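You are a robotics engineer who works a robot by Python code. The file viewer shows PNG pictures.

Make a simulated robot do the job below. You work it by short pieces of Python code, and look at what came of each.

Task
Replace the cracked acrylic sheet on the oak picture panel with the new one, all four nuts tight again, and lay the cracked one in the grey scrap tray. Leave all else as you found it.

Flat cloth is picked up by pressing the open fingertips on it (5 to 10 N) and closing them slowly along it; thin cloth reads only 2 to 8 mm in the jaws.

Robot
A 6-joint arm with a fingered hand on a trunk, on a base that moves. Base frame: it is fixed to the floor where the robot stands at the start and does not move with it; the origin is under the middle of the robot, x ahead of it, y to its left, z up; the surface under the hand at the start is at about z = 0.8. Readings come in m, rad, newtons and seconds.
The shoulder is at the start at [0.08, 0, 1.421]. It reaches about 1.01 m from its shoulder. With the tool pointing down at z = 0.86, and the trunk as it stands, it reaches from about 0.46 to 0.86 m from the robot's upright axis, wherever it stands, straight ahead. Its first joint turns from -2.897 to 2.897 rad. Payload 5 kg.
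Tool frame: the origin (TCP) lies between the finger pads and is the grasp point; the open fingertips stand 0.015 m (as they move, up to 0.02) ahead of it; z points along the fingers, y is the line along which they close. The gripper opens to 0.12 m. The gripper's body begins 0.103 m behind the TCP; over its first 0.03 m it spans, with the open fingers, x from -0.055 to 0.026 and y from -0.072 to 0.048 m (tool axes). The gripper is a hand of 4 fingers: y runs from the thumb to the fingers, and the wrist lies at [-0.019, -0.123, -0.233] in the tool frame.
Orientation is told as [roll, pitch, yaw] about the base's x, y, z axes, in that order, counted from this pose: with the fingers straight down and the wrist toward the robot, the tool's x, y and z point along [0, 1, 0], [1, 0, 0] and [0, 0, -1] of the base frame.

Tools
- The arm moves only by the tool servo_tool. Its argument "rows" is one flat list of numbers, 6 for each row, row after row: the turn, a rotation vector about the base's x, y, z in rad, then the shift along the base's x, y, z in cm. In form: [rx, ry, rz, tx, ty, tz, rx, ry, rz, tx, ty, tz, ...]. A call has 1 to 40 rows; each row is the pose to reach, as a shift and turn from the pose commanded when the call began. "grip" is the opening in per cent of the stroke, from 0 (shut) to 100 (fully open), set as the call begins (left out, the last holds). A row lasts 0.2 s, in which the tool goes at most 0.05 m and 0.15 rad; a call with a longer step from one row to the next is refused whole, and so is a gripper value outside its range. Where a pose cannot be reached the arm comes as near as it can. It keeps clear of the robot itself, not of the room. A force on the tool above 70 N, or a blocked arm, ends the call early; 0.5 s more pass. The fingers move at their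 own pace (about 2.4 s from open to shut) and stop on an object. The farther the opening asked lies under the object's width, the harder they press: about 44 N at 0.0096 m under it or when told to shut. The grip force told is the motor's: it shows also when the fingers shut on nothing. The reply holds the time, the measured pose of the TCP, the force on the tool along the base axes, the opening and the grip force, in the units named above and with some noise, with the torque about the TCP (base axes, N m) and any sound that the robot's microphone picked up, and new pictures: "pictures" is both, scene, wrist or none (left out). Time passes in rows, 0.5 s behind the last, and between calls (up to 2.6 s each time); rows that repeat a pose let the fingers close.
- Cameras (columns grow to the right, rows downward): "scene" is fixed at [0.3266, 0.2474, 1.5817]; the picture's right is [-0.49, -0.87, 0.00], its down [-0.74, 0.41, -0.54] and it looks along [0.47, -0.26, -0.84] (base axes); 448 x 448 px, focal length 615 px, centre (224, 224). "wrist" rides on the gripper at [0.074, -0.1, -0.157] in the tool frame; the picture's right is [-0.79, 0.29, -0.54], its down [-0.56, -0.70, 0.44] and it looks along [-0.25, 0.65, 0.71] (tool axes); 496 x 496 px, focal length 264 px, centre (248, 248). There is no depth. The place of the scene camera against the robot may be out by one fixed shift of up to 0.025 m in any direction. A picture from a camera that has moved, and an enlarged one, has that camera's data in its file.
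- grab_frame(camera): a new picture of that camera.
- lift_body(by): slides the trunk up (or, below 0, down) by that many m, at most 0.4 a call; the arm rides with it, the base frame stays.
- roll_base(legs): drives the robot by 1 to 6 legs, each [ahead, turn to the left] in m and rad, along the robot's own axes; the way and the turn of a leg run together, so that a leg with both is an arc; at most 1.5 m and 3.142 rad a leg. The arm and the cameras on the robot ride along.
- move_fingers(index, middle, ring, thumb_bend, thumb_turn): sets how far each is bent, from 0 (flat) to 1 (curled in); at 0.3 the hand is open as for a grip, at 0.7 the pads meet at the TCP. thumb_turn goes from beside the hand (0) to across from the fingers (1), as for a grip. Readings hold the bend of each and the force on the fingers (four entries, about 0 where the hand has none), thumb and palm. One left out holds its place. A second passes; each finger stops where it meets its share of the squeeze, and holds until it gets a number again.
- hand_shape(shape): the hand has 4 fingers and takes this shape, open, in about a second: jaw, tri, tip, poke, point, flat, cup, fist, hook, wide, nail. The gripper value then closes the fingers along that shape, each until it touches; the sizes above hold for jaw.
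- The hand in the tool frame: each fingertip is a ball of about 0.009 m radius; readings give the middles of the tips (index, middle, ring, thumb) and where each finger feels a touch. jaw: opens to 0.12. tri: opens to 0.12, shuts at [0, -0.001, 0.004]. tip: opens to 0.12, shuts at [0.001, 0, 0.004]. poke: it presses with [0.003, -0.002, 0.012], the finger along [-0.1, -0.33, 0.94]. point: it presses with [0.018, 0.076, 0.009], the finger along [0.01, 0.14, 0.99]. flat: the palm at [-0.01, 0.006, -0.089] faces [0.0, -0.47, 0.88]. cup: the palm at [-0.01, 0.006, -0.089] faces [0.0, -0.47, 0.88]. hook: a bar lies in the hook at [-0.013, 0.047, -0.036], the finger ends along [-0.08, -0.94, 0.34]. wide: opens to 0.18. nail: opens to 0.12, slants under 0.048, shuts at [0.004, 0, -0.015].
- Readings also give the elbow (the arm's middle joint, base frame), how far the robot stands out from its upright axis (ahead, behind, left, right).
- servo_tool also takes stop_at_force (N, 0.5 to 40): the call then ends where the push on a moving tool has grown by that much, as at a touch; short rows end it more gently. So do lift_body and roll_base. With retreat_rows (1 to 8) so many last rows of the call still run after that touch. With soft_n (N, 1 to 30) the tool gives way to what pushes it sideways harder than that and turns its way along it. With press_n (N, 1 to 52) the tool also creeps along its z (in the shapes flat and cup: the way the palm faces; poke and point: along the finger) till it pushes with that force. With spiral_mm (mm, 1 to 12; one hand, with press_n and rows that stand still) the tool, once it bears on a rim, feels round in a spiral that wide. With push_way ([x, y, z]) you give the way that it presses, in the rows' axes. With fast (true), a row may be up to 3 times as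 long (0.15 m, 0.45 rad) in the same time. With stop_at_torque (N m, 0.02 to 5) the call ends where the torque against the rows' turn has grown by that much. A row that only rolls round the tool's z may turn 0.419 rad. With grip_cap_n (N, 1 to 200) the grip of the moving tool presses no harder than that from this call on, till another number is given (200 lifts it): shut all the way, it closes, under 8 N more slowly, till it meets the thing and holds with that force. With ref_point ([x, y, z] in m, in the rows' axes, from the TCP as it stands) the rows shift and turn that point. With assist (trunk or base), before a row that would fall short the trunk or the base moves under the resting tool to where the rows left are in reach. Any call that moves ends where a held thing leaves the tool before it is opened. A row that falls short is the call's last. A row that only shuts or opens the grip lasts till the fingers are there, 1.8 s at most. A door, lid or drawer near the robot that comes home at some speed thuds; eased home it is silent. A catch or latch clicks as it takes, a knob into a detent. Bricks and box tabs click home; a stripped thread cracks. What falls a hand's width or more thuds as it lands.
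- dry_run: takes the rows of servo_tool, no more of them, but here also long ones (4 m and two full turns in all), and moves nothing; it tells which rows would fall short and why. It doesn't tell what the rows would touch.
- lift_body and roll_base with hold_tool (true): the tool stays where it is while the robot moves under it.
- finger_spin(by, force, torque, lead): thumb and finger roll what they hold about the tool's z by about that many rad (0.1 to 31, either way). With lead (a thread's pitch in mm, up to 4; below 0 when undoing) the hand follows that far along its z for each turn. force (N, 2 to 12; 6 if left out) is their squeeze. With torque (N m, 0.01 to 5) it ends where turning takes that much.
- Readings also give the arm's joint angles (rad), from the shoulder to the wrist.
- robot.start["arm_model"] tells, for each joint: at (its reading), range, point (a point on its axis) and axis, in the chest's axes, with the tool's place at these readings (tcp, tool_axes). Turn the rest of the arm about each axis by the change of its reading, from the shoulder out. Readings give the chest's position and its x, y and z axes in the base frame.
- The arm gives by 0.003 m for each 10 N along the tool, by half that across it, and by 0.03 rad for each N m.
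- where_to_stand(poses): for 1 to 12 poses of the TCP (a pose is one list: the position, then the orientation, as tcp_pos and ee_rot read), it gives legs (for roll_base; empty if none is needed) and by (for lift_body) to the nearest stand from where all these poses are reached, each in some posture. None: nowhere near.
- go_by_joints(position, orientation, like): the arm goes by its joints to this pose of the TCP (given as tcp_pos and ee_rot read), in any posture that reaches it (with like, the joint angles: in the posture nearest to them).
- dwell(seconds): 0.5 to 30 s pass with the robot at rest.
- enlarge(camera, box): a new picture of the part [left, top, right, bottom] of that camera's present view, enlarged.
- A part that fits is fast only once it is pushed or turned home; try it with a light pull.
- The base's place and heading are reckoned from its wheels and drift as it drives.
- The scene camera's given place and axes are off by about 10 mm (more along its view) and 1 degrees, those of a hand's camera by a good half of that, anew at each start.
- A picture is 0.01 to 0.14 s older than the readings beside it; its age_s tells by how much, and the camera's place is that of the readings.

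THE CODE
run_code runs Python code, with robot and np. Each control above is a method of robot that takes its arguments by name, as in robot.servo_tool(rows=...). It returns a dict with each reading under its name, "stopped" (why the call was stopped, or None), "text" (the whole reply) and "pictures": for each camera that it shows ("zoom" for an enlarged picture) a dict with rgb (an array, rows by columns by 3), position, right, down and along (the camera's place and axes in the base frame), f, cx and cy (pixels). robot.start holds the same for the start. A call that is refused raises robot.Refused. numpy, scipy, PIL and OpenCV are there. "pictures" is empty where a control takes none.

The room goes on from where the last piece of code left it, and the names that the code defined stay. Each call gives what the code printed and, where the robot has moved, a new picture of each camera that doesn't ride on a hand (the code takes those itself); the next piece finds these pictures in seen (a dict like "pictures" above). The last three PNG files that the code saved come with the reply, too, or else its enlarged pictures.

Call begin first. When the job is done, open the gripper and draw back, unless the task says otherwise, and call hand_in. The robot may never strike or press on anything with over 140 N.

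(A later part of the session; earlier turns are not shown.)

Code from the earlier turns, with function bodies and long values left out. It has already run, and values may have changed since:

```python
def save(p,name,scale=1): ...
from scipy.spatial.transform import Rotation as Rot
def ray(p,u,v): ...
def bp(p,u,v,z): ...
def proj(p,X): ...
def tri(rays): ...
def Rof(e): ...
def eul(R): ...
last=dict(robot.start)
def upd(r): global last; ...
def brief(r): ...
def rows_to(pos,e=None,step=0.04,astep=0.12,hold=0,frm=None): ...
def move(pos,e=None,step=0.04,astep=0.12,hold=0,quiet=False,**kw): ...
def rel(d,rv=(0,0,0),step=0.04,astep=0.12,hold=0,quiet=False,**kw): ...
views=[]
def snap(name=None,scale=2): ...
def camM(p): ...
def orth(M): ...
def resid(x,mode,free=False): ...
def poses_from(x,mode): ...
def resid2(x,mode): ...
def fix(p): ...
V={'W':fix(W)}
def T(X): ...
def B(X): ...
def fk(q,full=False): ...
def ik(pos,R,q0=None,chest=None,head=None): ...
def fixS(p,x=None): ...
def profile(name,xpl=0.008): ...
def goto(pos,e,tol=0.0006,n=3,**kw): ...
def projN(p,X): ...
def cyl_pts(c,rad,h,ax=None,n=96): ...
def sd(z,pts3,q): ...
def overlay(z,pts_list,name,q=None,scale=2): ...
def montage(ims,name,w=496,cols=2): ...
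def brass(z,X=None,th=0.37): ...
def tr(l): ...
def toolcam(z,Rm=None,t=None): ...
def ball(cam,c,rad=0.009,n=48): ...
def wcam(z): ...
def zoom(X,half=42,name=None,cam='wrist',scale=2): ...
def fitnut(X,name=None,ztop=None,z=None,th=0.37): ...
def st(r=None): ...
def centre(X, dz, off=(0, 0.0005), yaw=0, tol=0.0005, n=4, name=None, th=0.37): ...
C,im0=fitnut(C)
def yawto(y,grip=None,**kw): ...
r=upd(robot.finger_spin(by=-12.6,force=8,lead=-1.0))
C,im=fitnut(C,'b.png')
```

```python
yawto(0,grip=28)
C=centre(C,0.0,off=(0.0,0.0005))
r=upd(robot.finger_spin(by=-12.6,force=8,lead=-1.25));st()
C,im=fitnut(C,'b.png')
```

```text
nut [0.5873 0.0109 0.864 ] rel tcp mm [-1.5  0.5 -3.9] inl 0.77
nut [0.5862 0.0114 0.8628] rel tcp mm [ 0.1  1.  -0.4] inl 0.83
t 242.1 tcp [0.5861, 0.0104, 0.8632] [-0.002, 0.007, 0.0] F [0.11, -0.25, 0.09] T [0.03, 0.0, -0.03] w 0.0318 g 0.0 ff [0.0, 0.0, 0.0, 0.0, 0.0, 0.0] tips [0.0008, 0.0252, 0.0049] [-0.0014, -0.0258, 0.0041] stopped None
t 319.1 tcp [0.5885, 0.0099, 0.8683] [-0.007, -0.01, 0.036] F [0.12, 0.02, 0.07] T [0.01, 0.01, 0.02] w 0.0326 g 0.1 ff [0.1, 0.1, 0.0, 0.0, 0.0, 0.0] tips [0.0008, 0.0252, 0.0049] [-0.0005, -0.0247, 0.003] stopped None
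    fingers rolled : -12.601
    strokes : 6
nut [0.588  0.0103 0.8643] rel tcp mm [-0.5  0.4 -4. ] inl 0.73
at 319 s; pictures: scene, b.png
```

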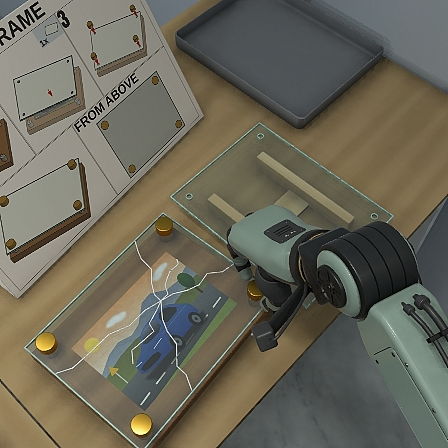

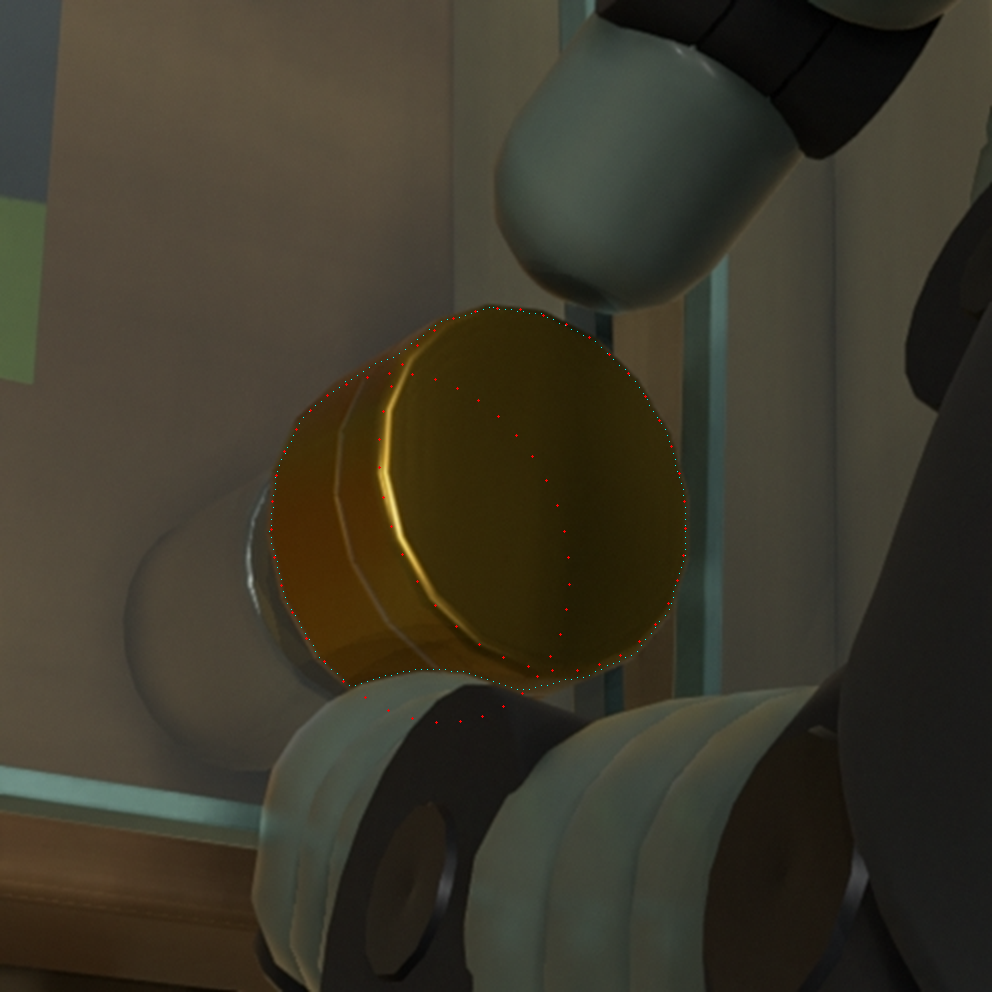

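```python
yawto(0,grip=28)
C=centre(C,-0.001,off=(0.0,0.0005))
r=upd(robot.finger_spin(by=-12.6,force=8,lead=-0.7));st()
C,im=fitnut(C,'b.png')
```

```text
nut [0.5881 0.0102 0.8642] rel tcp mm [-0.3  0.1 -4. ] inl 0.73
nut [0.5863 0.011  0.8639] rel tcp mm [0.8 0.5 1.5] inl 0.8
nut [0.5871 0.011  0.865 ] rel tcp mm [0.7 0.6 0.5] inl 0.83
nut [0.5875 0.0108 0.8645] rel tcp mm [-0.2  0.5  0.7] inl 0.83
t 323.6 tcp [0.5877, 0.0103, 0.8638] [0.004, -0.009, 0.007] F [0.19, 0.13, -0.46] T [-0.02, 0.01, -0.05] w 0.0351 g 0.1 ff [0.0, 0.0, 0.1, 0.1, 0.0, 0.1] tips [0.0005, 0.0263, 0.0053] [0.0004, -0.0268, 0.0025] stopped None
t 333.7 tcp [0.5886, 0.0097, 0.8685] [-0.003, 0.003, 2.624] F [-0.2, 0.4, -0.4] T [0.02, -0.01, 0.01] w 0.0177 g 7.8 ff [7.7, 0.0, 0.0, 0.1, 7.7, 0.0] tips [0.0015, 0.0171, 0.0049] [0.0001, -0.0211, 0.004] stopped it has come off its thread and is still held
    touch : [[0.0018, 0.0112, 0.0049], None, None, [0.0008, -0.0127, 0.0042]]
    fingers rolled : -2.618
    strokes : 2
nut [0.5603 0.1056 0.768 ] rel tcp mm [ -28.3   95.9 -100.5] inl 0.19
at 334 s; pictures: scene, b.png
```

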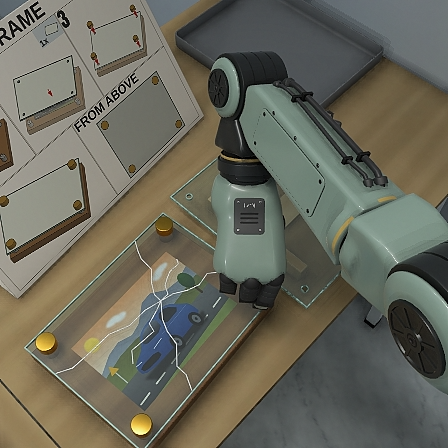

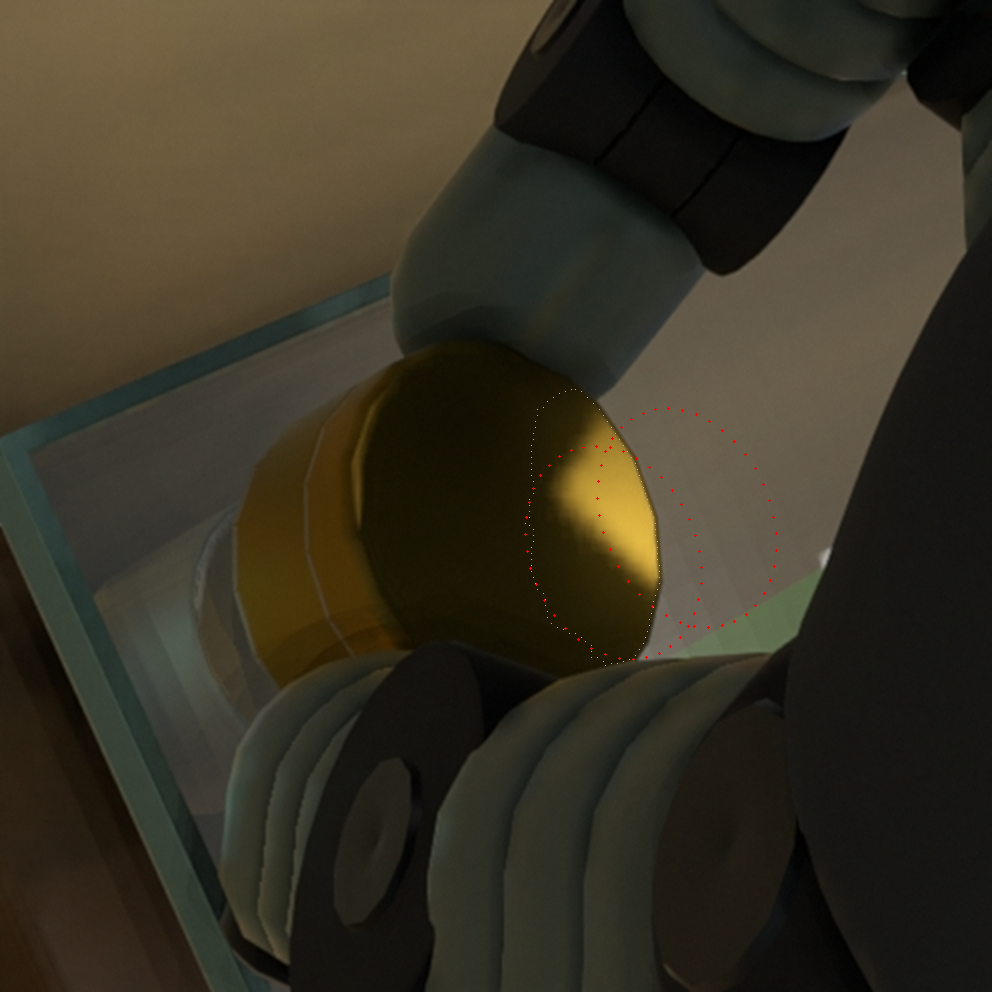

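```python
r=rel([0,0,0.03],step=0.006,hold=1,quiet=True);st()
yawto(0);st()
STUD={'NR':np.array([0.5877,0.0108,0.852])}
Ch,im1=fitnut(np.array(last['tcp_pos']))
z=zoom(STUD['NR']);im2=overlay(z,[],None)
goto([0.58,-0.05,0.90],[0,0,0],n=0)
z=zoom(STUD['NR']);im3=overlay(z,[],None)
montage([im1,im2,im3],'a.png',w=600)
for nm,(u,v) in dict(easel_near_left=(80,303),easel_base_right=(333,409),easel_far=(395,175)).items(): print(nm,bp(V['W'],u/2,v/2,0.802),T(bp(V['W'],u/2,v/2,0.802)))
print(tri([ray(V['W'],333/2,409/2),ray(V[0],122/2,329/2)]),tri([ray(V['W'],395/2,175/2),ray(V[0],263/2,111/2)]))
```

```text
t 334.3 tcp [0.5887, 0.0097, 0.8686] [-0.003, 0.003, 2.624] F [0.7, -0.6, -0.6] T [0.02, 0.02, -0.02] w 0.0183 g 6.1 ff [6.0, 0.0, 0.0, 0.0, 6.0, 0.0] tips [0.0008, 0.0175, 0.0044] [0.0012, -0.0208, 0.0038] stopped None
    touch : [[0.0006, 0.0112, 0.0043], None, None, [0.0011, -0.0127, 0.0045]]
    out of reach, approached as far as the arm can : row 1 (row 1: joint 5 at its end (1 is at the shoulder); short by 0.008 m and 0.0 rad)
t 338.8 tcp [0.589, 0.01, 0.8685] [-0.002, 0.001, 0.003] F [0.15, 0.2, -0.19] T [-0.01, 0.01, 0.02] w 0.0169 g 5.9 ff [6.2, 0.0, 0.0, 0.1, 5.7, 0.0] tips [0.0008, 0.0175, 0.0044] [0.0007, -0.0209, 0.0046] stopped None
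    touch : [[0.0011, 0.0113, 0.0055], None, None, [0.0001, -0.0136, 0.0039]]
nut [0.5874 0.0101 0.8675] rel tcp mm [-1.6  0.1 -1. ] inl 0.61
{'t': 339.6, 'stopped': None, 'tcp_pos': [0.5778, -0.05, 0.8981], 'ee_rot': [0.002, -0.004, -0.005], 'ft_force': [-0.3, -0.3, 0.1], 'wrist_torque': [-0.01, 0.02, -0.01], 'width': 0.0169, 'grip_force': 6.4}
easel_near_left [0.7028 0.5738 0.802 ] [0.8425 0.3366 0.802 ]
easel_base_right [0.7563 0.389  0.802 ] [0.8382 0.1443 0.802 ]
easel_far [1.1551 0.5162 0.802 ] [1.2567 0.146  0.802 ]
(array([0.7528, 0.3883, 0.8042]), [0.001318394879196318, 0.0013183948791960771]) (array([1.1576, 0.5165, 0.7989]), [0.0016347090626038542, 0.0016347090626039186])
at 340 s; pictures: scene, a.png
```

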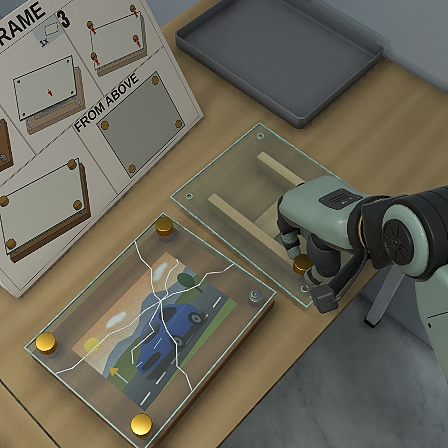

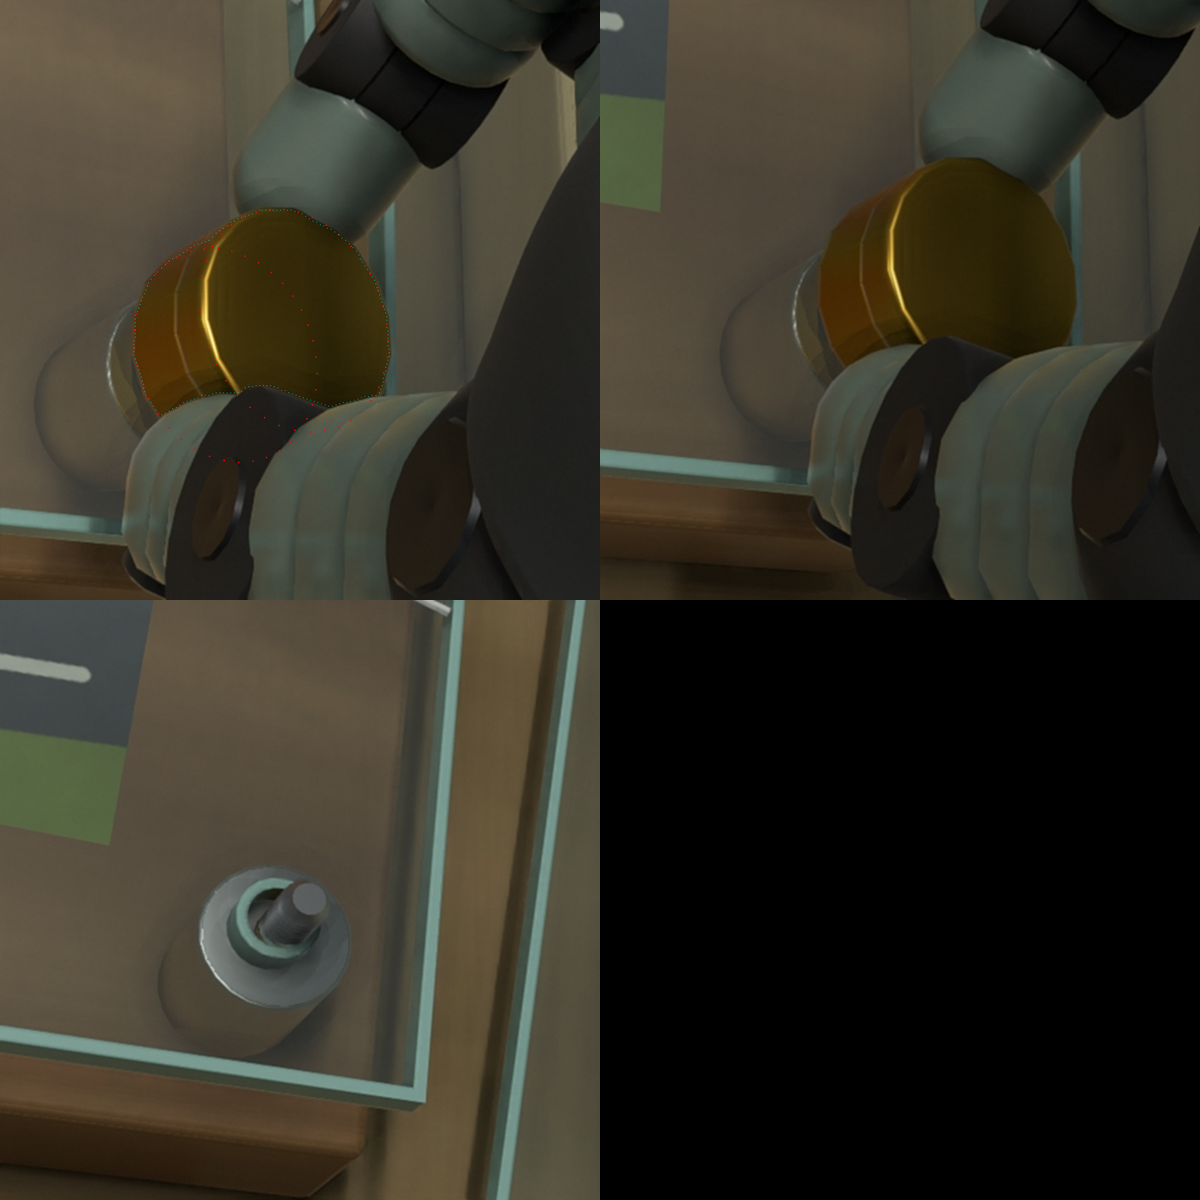

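```python
class Short(Exception): pass
def upd(r):
    global last
    if 'tcp_pos' in r: last=r
    for k in r:
        if 'out of reach' in k: 
            print(k,r[k]); raise Short(str(r[k]))
        if 'sound' in k or 'heard' in k or 'micro' in k: print('SOUND',k,r[k])
    return r
PARK=[B([0.555,-0.45-0.04*i,0]) for i in range(4)]
print(PARK)
for p in PARK:
    print(ik([p[0],p[1],0.815],Rof([0,0,0])),robot.dry_run(rows=rows_to([p[0],p[1],0.815],[0,0,0]))['text'][:200])
```

```text
[array([ 0.6644, -0.2629,  0.    ]), array([ 0.6764, -0.301 ,  0.    ]), array([ 0.6884, -0.3392,  0.    ]), array([ 0.7004, -0.3773,  0.    ])]
(array([ 0.5479,  0.4322,  0.    ,  1.048 ,  0.396 , -0.9472, -0.6933]), np.float64(3.295232031402534e-11)) every row is in reach
fingertips at the last pose, as now bent (base frame): [[0.684, -0.261, 0.811], [0.663, -0.273, 0.885], [0.661, -0.295, 0.894], [0.645, -0.262, 0.812]]
(array([ 0.594 ,  0.5393,  0.    ,  0.8687,  0.444 , -0.8999, -0.7825]), np.float64(5.472381450245502e-08)) every row is in reach
fingertips at the last pose, as now bent (base frame): [[0.696, -0.299, 0.811], [0.675, -0.311, 0.885], [0.673, -0.333, 0.894], [0.657, -0.3, 0.812]]
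(array([ 0.6353,  0.6852,  0.    ,  0.6027,  0.5141, -0.8119, -0.9031]), np.float64(3.190832387084768e-14)) every row is in reach
fingertips at the last pose, as now bent (base frame): [[0.708, -0.337, 0.811], [0.687, -0.349, 0.885], [0.685, -0.371, 0.894], [0.669, -0.338, 0.812]]
(array([ 0.6673,  0.8824,  0.    ,  0.2082,  0.6514, -0.6323, -1.1061]), np.float64(0.009592164386851952)) would fall short: row 9 (row 9: the arm is stretched; short by 0.016 m and 0.0 rad; the last pose is in reach with the trunk moved by -0.15 m; with assist the robot looks for a place from which the ro
at 340 s; pictures: scene
```

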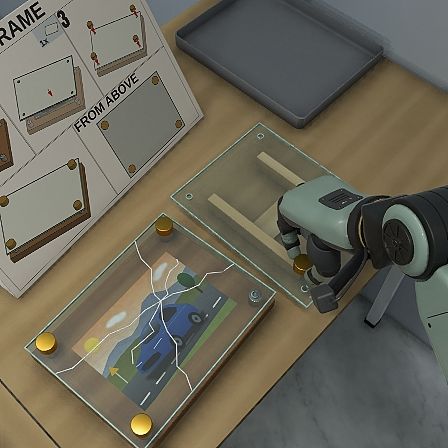

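```python
def feel_down(maxd=0.012,step=0.001,thr=0.8,way=(0,0,-1),verbose=False):
    way=np.array(way,float)
    f0=np.array(upd(robot.dwell(seconds=0.8))['mean force'])
    for i in range(int(round(maxd/step))):
        r=rel(way*step,hold=3,quiet=True);df=np.array(r['mean force'])-f0
        if verbose: print(r['tcp_pos'],df.round(2))
        if -df@way>thr: print('touch',r['tcp_pos'],df.round(2));return True
    print('no touch',last['tcp_pos']);return False
PARK=[B([0.545,-0.562+0.038*i,0]) for i in range(4)]
upd(robot.lift_body(by=-0.04));st()
move([0.60,-0.10,0.885],[0,0,0],quiet=True)
p=PARK[0]
goto([p[0],p[1],0.87],[0,0,0],n=0)
goto([p[0],p[1],0.824],[0,0,0],n=1,step=0.015)
Ch,im1=fitnut(np.array(last['tcp_pos']))
feel_down(verbose=True)
snap('b.png');im1.save('a.png')
```

```text
t 340.7 tcp [0.5774, -0.0488, 0.859] [0.001, -0.002, -0.005] F [0.7, 0.5, -0.4] T [-0.03, 0.03, 0.03] w 0.0169 g 6.5 ff [5.9, 0.1, 0.1, 0.0, 5.9, 0.0] tips [0.0008, 0.0175, 0.0044] [0.0007, -0.0209, 0.0046] stopped None
    touch : [[0.001, 0.0107, 0.0051], None, None, [0.0006, -0.0131, 0.0033]]
{'t': 343.8, 'stopped': None, 'tcp_pos': [0.6892, -0.3725, 0.8717], 'ee_rot': [-0.005, 0.001, -0.002], 'ft_force': [-0.4, 0.9, 0.0], 'wrist_torque': [0.01, -0.03, 0.02], 'width': 0.0169, 'grip_force': 6.3}
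{'t': 345.4, 'stopped': None, 'tcp_pos': [0.6902, -0.3712, 0.8225], 'ee_rot': [0.003, -0.004, 0.005], 'ft_force': [0.5, 0.0, 0.1], 'wrist_torque': [-0.01, -0.02, -0.03], 'width': 0.0169, 'grip_force': 6.2}
nut [ 0.6886 -0.3713  0.8214] rel tcp mm [-1.6 -0.1 -1.1] inl 0.54
[0.6903, -0.3713, 0.8221] [-0.52  0.57 -0.18]
[0.6886, -0.3726, 0.8228] [ 0.05 -0.08  0.1 ]
[0.6888, -0.3729, 0.8191] [-0.02  0.18  0.48]
[0.6885, -0.373, 0.8183] [0.39 0.08 0.39]
[0.6884, -0.3729, 0.8181] [-0.14  0.19  0.01]
[0.688, -0.3724, 0.8162] [-0.52  0.02  0.17]
[0.6875, -0.3732, 0.8165] [-0.07  0.59  0.51]
[0.6877, -0.3733, 0.8163] [-0.22  0.15  2.68]
touch [0.6877, -0.3733, 0.8163] [-0.22  0.15  2.68]
view 11
at 354 s; pictures: scene, b.png, a.png
```

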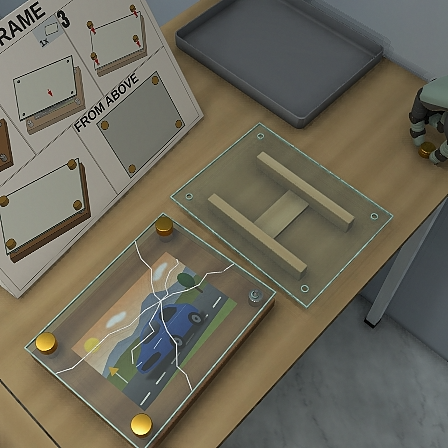

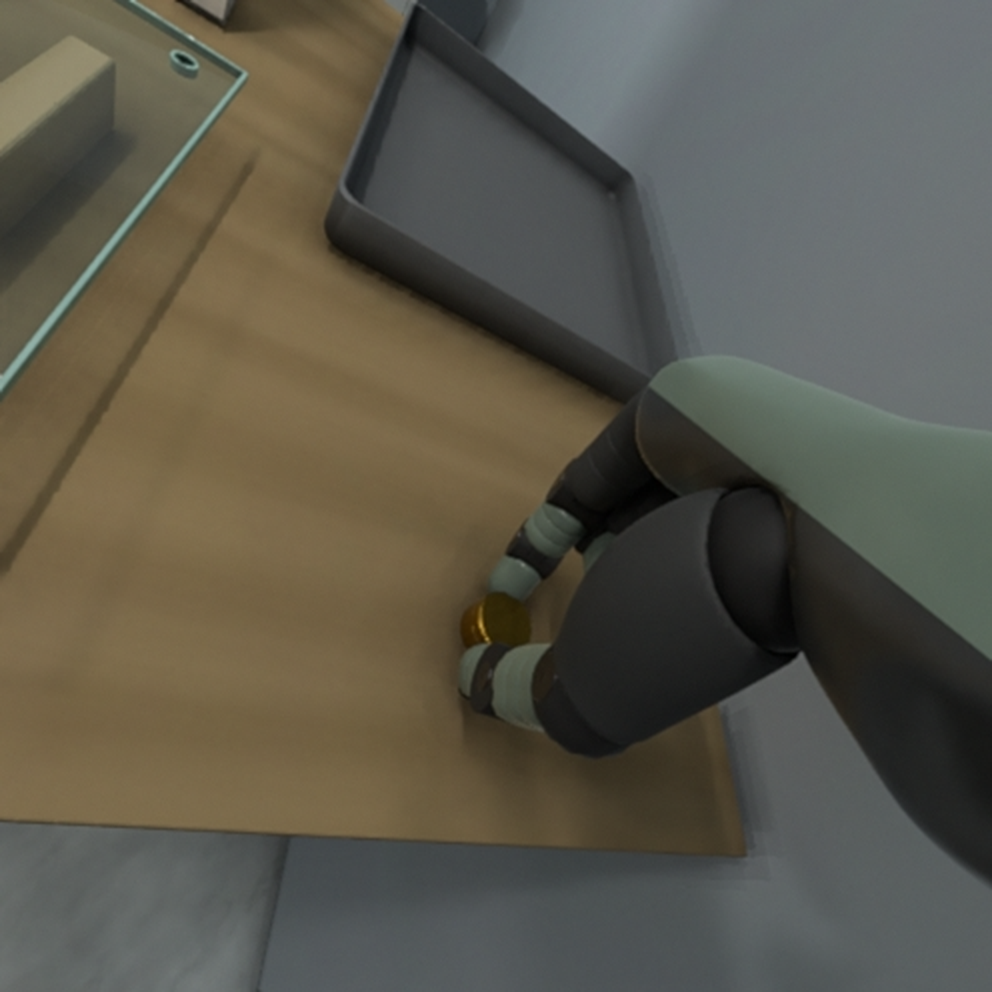

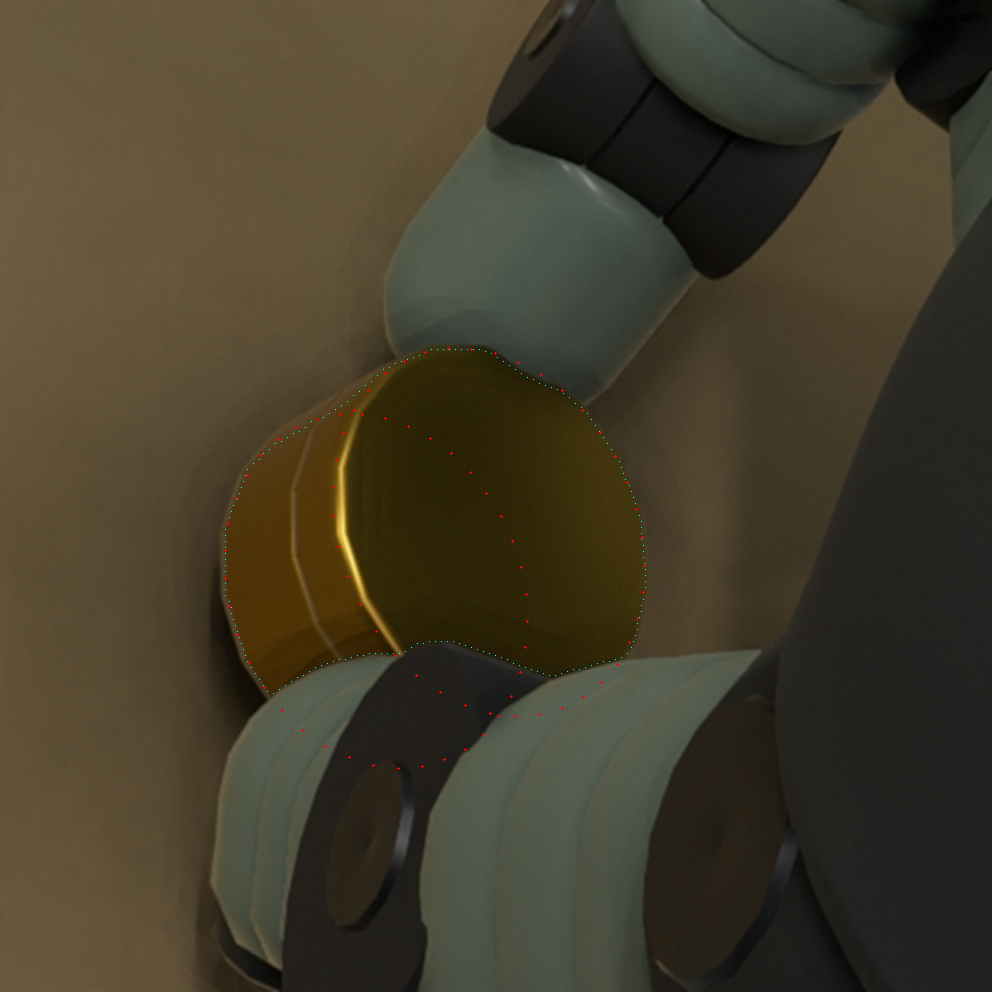

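```python
rel([0,0,0.0005],hold=5,grip=32,quiet=True);st()
rel([0,0,0.02],step=0.005,hold=1,quiet=True)
PN={}
PN[0],im=fitnut([0.686,-0.373,0.815],'a.png')
rel([0,0,0.10],quiet=True)
move([0.72,-0.33,1.0],[0,0,-0.5],hold=3);snap('b.png')
move([0.76,-0.25,1.0],[0,0,-0.7],hold=3);snap('c.png')
```

```text
t 356.4 tcp [0.6873, -0.3735, 0.8162] [0.003, -0.004, 0.008] F [0.03, 0.04, 0.0] T [0.04, 0.01, 0.02] w 0.0395 g 0.0 ff [0.1, 0.1, 0.0, 0.1, 0.0, 0.0] tips [0.0, 0.0293, 0.0053] [-0.0008, -0.0297, 0.0037] stopped None
nut [ 0.6844 -0.3717  0.8144] rel tcp mm [ -3.7   1.2 -21.1] inl 0.73
{'t': 360.3, 'stopped': None, 'tcp_pos': [0.72, -0.3306, 0.9995], 'ee_rot': [0.006, 0.0, -0.501], 'ft_force': [-0.2, -0.2, 0.3], 'wrist_torque': [0.02, 0.02, 0.0], 'width': 0.0395, 'grip_force': 0.0}
view 12
{'t': 361.8, 'stopped': None, 'tcp_pos': [0.7595, -0.2508, 1.0016], 'ee_rot': [0.001, 0.001, -0.696], 'ft_force': [-0.2, 0.3, 0.0], 'wrist_torque': [-0.02, 0.01, 0.01], 'width': 0.0395, 'grip_force': 0.2}
view 13
at 362 s; pictures: scene, a.png, b.png, c.png
```

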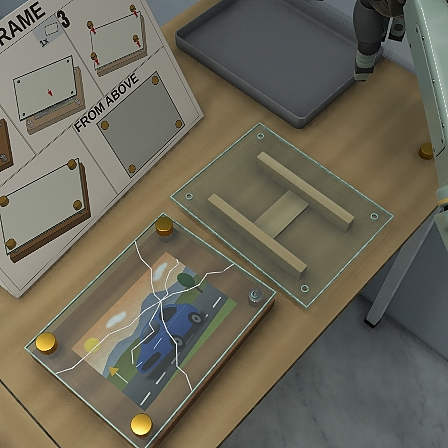

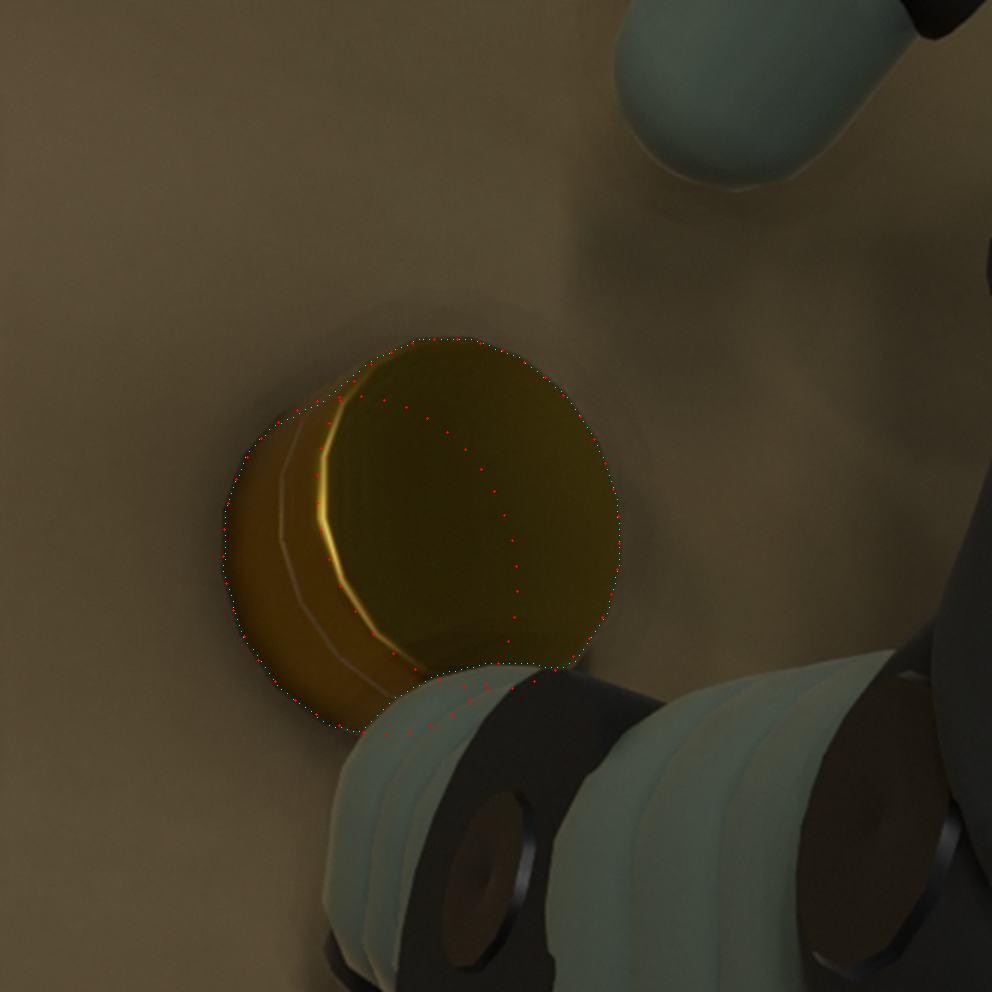

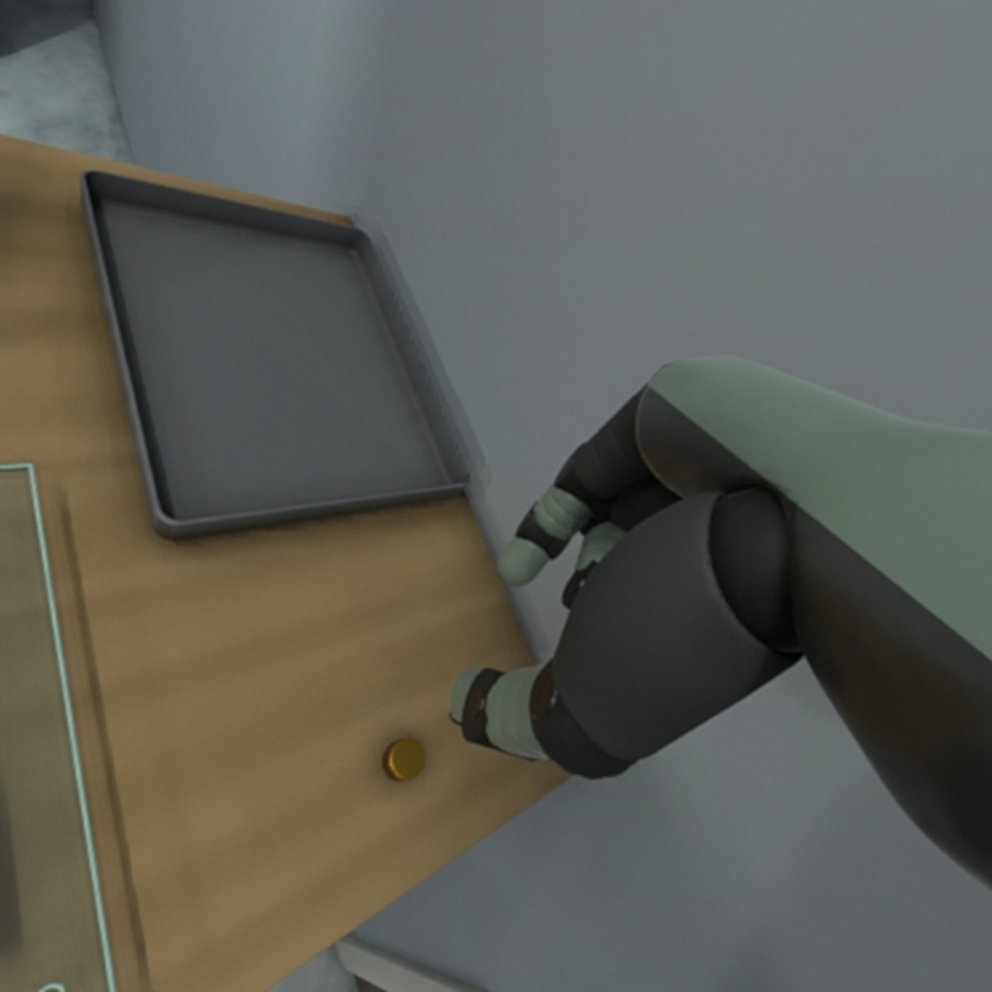

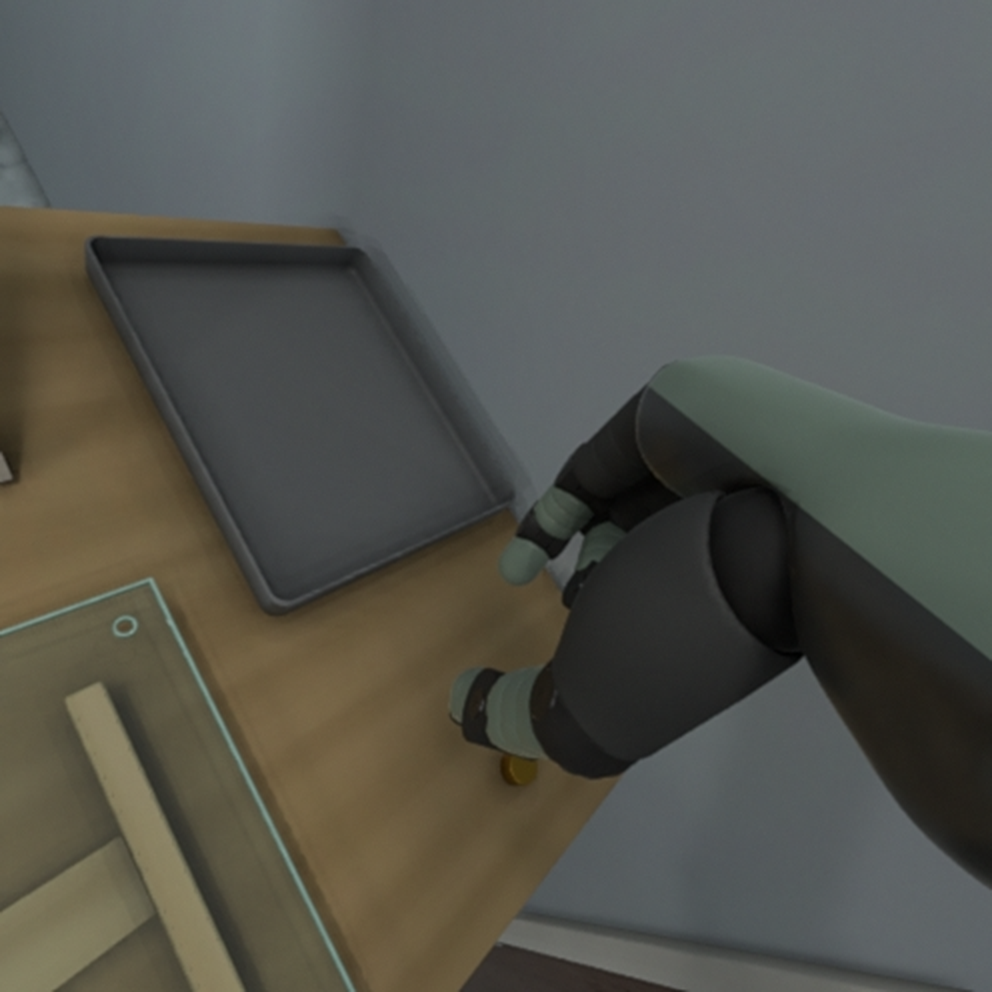

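```python
for i in (11,12,13): V[i]=wcam(views[i])
tob={'FL':{11:(411,3),12:(86,171),13:(90,237)},'FR':{11:(634,175),12:(368,232),13:(366,248)},'NL':{11:(340,192),12:(163,526),13:(276,606)},'NR':{12:(468,486),13:(514,505)}}
TRAY={}
for n,o in tob.items():
    X,res=tri([ray(V[k],u/2,v/2) for k,(u,v) in o.items()]);TRAY[n]=X;print(n,X,T(X),np.round(res,4),[T(bp(V[k],u/2,v/2,0.826))[:2] for k,(u,v) in o.items()])
print('wall foot',[T(bp(V[13],u/2,v/2,0.0)) for u,v in [(500,945),(790,990)]],[T(bp(V[6],u/2,v/2,0.0)) for u,v in [(357,828),(990,948)]],[T(bp(V[12],u/2,v/2,0.0)) for u,v in [(95,18),(133,160)]])
print('base box',[T(bp(V[6],u/2,v/2,0.25)) for u,v in [(40,942),(115,990)]])
move([0.60,-0.1,0.97],[0,0,0],quiet=True)
upd(robot.lift_body(by=0.04))
def approach(X,dz=0.002):
    goto([X[0],X[1],X[2]+0.03],[0,0,0],n=0,grip=31)
    C=centre(X,0.02,tol=0.001)
    C=centre(C,0.007,tol=0.0007)
    C=centre(C,dz,name='a.png')
    return C
move([0.53,0.2,0.93],[0,0,0],quiet=True)
C=approach(np.array([0.505,0.2145,0.860]))
print(last['text'])
```

```text
FL [ 1.1059 -0.13    0.8279] [ 1.016  -0.4556  0.8279] [0.0026 0.001  0.0018] [array([ 1.0194, -0.4532]), array([ 1.0181, -0.4568]), array([ 1.0196, -0.4581])]
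FR [ 1.1729 -0.3505  0.8307] [ 1.0138 -0.6861  0.8307] [0.0002 0.0007 0.0005] [array([ 1.0319, -0.6939]), array([ 1.019 , -0.6894]), array([ 1.0196, -0.6916])]
NL [ 0.8246 -0.2172  0.8284] [ 0.7215 -0.4545  0.8284] [0.0017 0.0014 0.0014] [array([ 0.7276, -0.4558]), array([ 0.7211, -0.4546]), array([ 0.7227, -0.4541])]
NR [ 0.8874 -0.4313  0.8288] [ 0.7172 -0.6775  0.8288] [0.0016 0.0016] [array([ 0.7196, -0.6818]), array([ 0.7169, -0.6782])]
wall foot [array([ 0.0528, -0.8136,  0.    ]), array([-0.6266, -1.4318,  0.    ])] [array([ 0.2007, -0.7048,  0.    ]), array([ -4.246 , -11.1848,   0.    ])] [array([ 2.8361, -0.7003,  0.    ]), array([ 2.2024, -0.7005,  0.    ])]
base box [array([ 0.2773, -0.1295,  0.25  ]), array([ 0.2003, -0.2053,  0.25  ])]
{'t': 367.9, 'stopped': None, 'tcp_pos': [0.504, 0.2145, 0.8908], 'ee_rot': [-0.002, -0.004, -0.003], 'ft_force': [0.3, 0.0, 0.1], 'wrist_torque': [0.0, 0.01, 0.02], 'width': 0.0344, 'grip_force': 0.1}
nut [0.5041 0.2153 0.8595] rel tcp mm [  0.1   0.8 -31.3] inl 0.76
nut [0.5047 0.2165 0.8601] rel tcp mm [  0.6   0.8 -20.6] inl 0.79
t 369.2 tcp [0.5041, 0.2157, 0.8807] [-0.002, -0.004, -0.002] F [-0.02, -0.25, -0.33] T [-0.02, -0.03, 0.01] w 0.0351 g 0.0 ff [0.1, 0.0, 0.1, 0.0, 0.0, 0.0] tips [0.0016, 0.0281, 0.005] [0.0002, -0.0277, 0.0027] stopped None
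nut [0.5047 0.2165 0.8602] rel tcp mm [  0.6   0.8 -20.5] inl 0.79
nut [0.5048 0.2143 0.8592] rel tcp mm [-0.1 -0.4 -7.1] inl 0.82
nut [0.5055 0.2147 0.8618] rel tcp mm [-0.4  0.9 -7.2] inl 0.83
t 371.4 tcp [0.5059, 0.2138, 0.869] [-0.002, -0.004, -0.002] F [0.33, 0.18, -0.69] T [0.0, 0.01, 0.04] w 0.0351 g 0.0 ff [0.0, 0.1, 0.1, 0.0, 0.0, 0.1] tips [0.0016, 0.0281, 0.005] [0.0002, -0.0277, 0.0027] stopped None
nut [0.5055 0.2146 0.8618] rel tcp mm [-0.4  0.8 -7.2] inl 0.84
nut [0.5056 0.2156 0.8607] rel tcp mm [-0.2  0.3 -1.4] inl 0.85
t 372.5 tcp [0.5058, 0.2153, 0.8621] [-0.002, -0.005, -0.002] F [0.21, 0.05, 1.45] T [-0.02, -0.02, 0.02] w 0.0387 g 0.1 ff [1.1, 0.0, 0.0, 0.0, 0.0, 0.0] tips [-0.0001, 0.0284, 0.0047] [0.0002, -0.0277, 0.0027] stopped None
    touch : [[0.0036, 0.0303, 0.0149], None, None, None]
t: 372.5
tcp_pos: [0.5058, 0.2153, 0.8621]
ee_rot: [-0.002, -0.005, -0.002]
ft_force: [0.1, 0.3, 1.7]
mean force: [0.21, 0.05, 1.45]
wrist_torque: [-0.02, -0.02, 0.02]
width: 0.0387
grip_force: 0.1
shape: tip
bend: [0.57, 0.93, 0.95, 0.57, 1.0]
finger forces: [1.1, 0.0, 0.0, 0.0, 0.0, 0.0]
fingertips: [[-0.0001, 0.0284, 0.0047], [-0.0113, -0.0048, -0.0555], [-0.0329, -0.0079, -0.0662], [0.0002, -0.0277, 0.0027]]
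touch: [[0.0036, 0.0303, 0.0149], -, -, -]
joint angles: [-0.578, -0.049, 0.0, 1.833, -0.36, -1.237, 0.602]
elbow: [0.0965, 0.0085, 1.063]
joints allow a turn about the tool's z of: [1.396, -2.618]
trunk travel left (down, up): [-0.749, 0.091]
robot x, y, heading: [-0.0015, 0.0027, -0.001]
stands out: [0.564, 0.296, 0.338, 0.338]
chest position: [0.0006, 0.0006, 1.4687]
chest axes: [[1.0, 0.0, -0.0001], [0.0, 1.0, -0.0001], [0.0001, 0.0001, 1.0]]
at 373 s; pictures: scene, a.png
```

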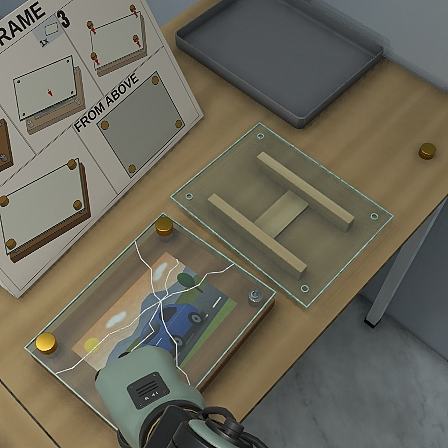

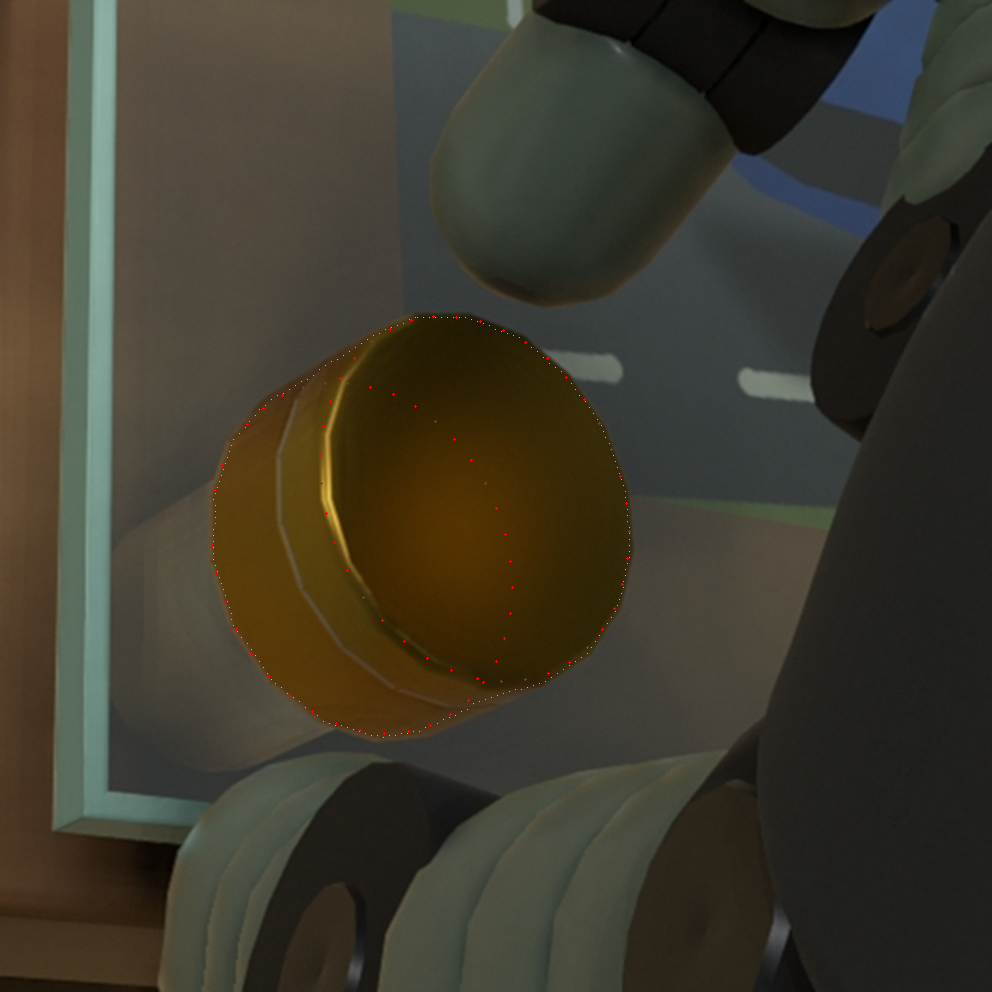

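```python
def undo(C,first=True,n=6,yaw=0,z0=None,by=-9.0):
    z0=C[2] if z0 is None else z0
    tot=0
    for i in range(n):
        if not(first and i==0):
            rel([0,0,0],hold=2,grip=28,quiet=True);yawto(yaw)
            Cc,_=fitnut(C);dz=max(-0.0015,0.002-(Cc[2]-z0)) if i>0 or not first else 0.002
            assert np.linalg.norm(Cc[:2]-C[:2])<0.006
            C=centre(Cc,dz,off=(0,0.0005),yaw=yaw,tol=0.0007,n=3)
        r=upd(robot.finger_spin(by=by,force=8,lead=-0.7));st();tot+=r['fingers rolled']
        if r['stopped']: break
    print('total',tot)
    return C,r
C,r=undo(C)
zoom(np.array(last['tcp_pos']),name='a.png')
```

```text
t 430.5 tcp [0.5062, 0.2137, 0.8643] [-0.001, -0.007, -0.425] F [-0.02, 0.29, -0.13] T [0.03, -0.02, -0.01] w 0.0279 g 0.0 ff [0.0, 0.1, 0.1, 0.0, 0.0, 0.1] tips [0.0005, 0.0245, 0.0055] [0.0015, -0.0245, 0.0038] stopped None
    fingers rolled : -9.006
    strokes : 5
nut [0.5059 0.2149 0.8611] rel tcp mm [-1.2  1.5 -4.6] inl 0.71
nut [0.5059 0.2149 0.861 ] rel tcp mm [-1.2  1.5 -4.7] inl 0.72
nut [0.5045 0.215  0.8614] rel tcp mm [ 0.2  0.8 -0.9] inl 0.78
t 433.9 tcp [0.5043, 0.2142, 0.8623] [0.004, -0.002, 0.003] F [-0.19, -0.01, -0.18] T [-0.01, 0.0, 0.01] w 0.0313 g 0.0 ff [0.1, 0.0, 0.0, 0.0, 0.0, 0.0] tips [0.0017, 0.027, 0.0046] [-0.0007, -0.0269, 0.0034] stopped None
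t 490.4 tcp [0.5066, 0.2135, 0.8659] [-0.002, 0.006, -0.419] F [-0.16, -0.07, -0.29] T [0.01, 0.03, -0.01] w 0.0263 g 0.0 ff [0.1, 0.1, 0.1, 0.0, 0.0, 0.0] tips [0.0018, 0.0229, 0.0048] [0.0004, -0.0241, 0.0024] stopped None
    fingers rolled : -9.006
    strokes : 5
nut [0.5052 0.2137 0.8625] rel tcp mm [-2.5  0.8 -3.3] inl 0.7
nut [0.5052 0.2137 0.8624] rel tcp mm [-2.5  0.8 -3.4] inl 0.68
nut [0.5059 0.2151 0.8627] rel tcp mm [0.3 0.4 0.5] inl 0.78
t 493.8 tcp [0.5056, 0.2147, 0.8622] [0.0, -0.004, -0.002] F [0.15, -0.1, -0.03] T [-0.02, -0.01, -0.02] w 0.0311 g 0.0 ff [0.0, 0.0, 0.0, 0.0, 0.0, 0.0] tips [0.0004, 0.0243, 0.0049] [0.0001, -0.0273, 0.0035] stopped None
t 567.9 tcp [0.5082, 0.2162, 0.8645] [-0.008, -0.003, -0.405] F [0.09, 0.19, 0.13] T [0.0, -0.03, -0.01] w 0.0314 g 0.1 ff [0.0, 0.0, 0.0, 0.0, 0.0, 0.0] tips [0.0006, 0.025, 0.0043] [0.0001, -0.0256, 0.0036] stopped None
    fingers rolled : -9.006
    strokes : 7
nut [0.5046 0.2113 0.8631] rel tcp mm [-3.8 -4.9 -1.9] inl 0.57
nut [0.5047 0.2112 0.8629] rel tcp mm [-3.7 -5.  -2.1] inl 0.6
nut [0.5035 0.2117 0.8631] rel tcp mm [0.1 1.5 1. ] inl 0.78
nut [0.504  0.2126 0.8642] rel tcp mm [-0.3  0.6  1. ] inl 0.8
t 571.9 tcp [0.5043, 0.212, 0.8632] [0.0, -0.001, 0.001] F [0.33, 0.02, 0.36] T [0.01, 0.03, -0.01] w 0.0328 g 0.0 ff [0.0, 0.0, 0.0, 0.0, 0.1, 0.0] tips [0.0012, 0.0263, 0.0051] [-0.0009, -0.0266, 0.0029] stopped None
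t 620.8 tcp [0.5106, 0.2082, 0.8619] [-0.006, -0.005, -0.892] F [-1.2, -4.0, -0.42] T [0.0, 0.05, 0.02] w 0.002 g 0.1 ff [0.0, 0.1, 0.0, 0.0, 0.0, 0.0] tips [0.0052, -0.004, 0.0] [-0.0087, -0.003, 0.0] stopped the grip shut on nothing
    fingers rolled : -3.019
    strokes : 5
total -30.037
at 621 s; pictures: scene, a.png
```

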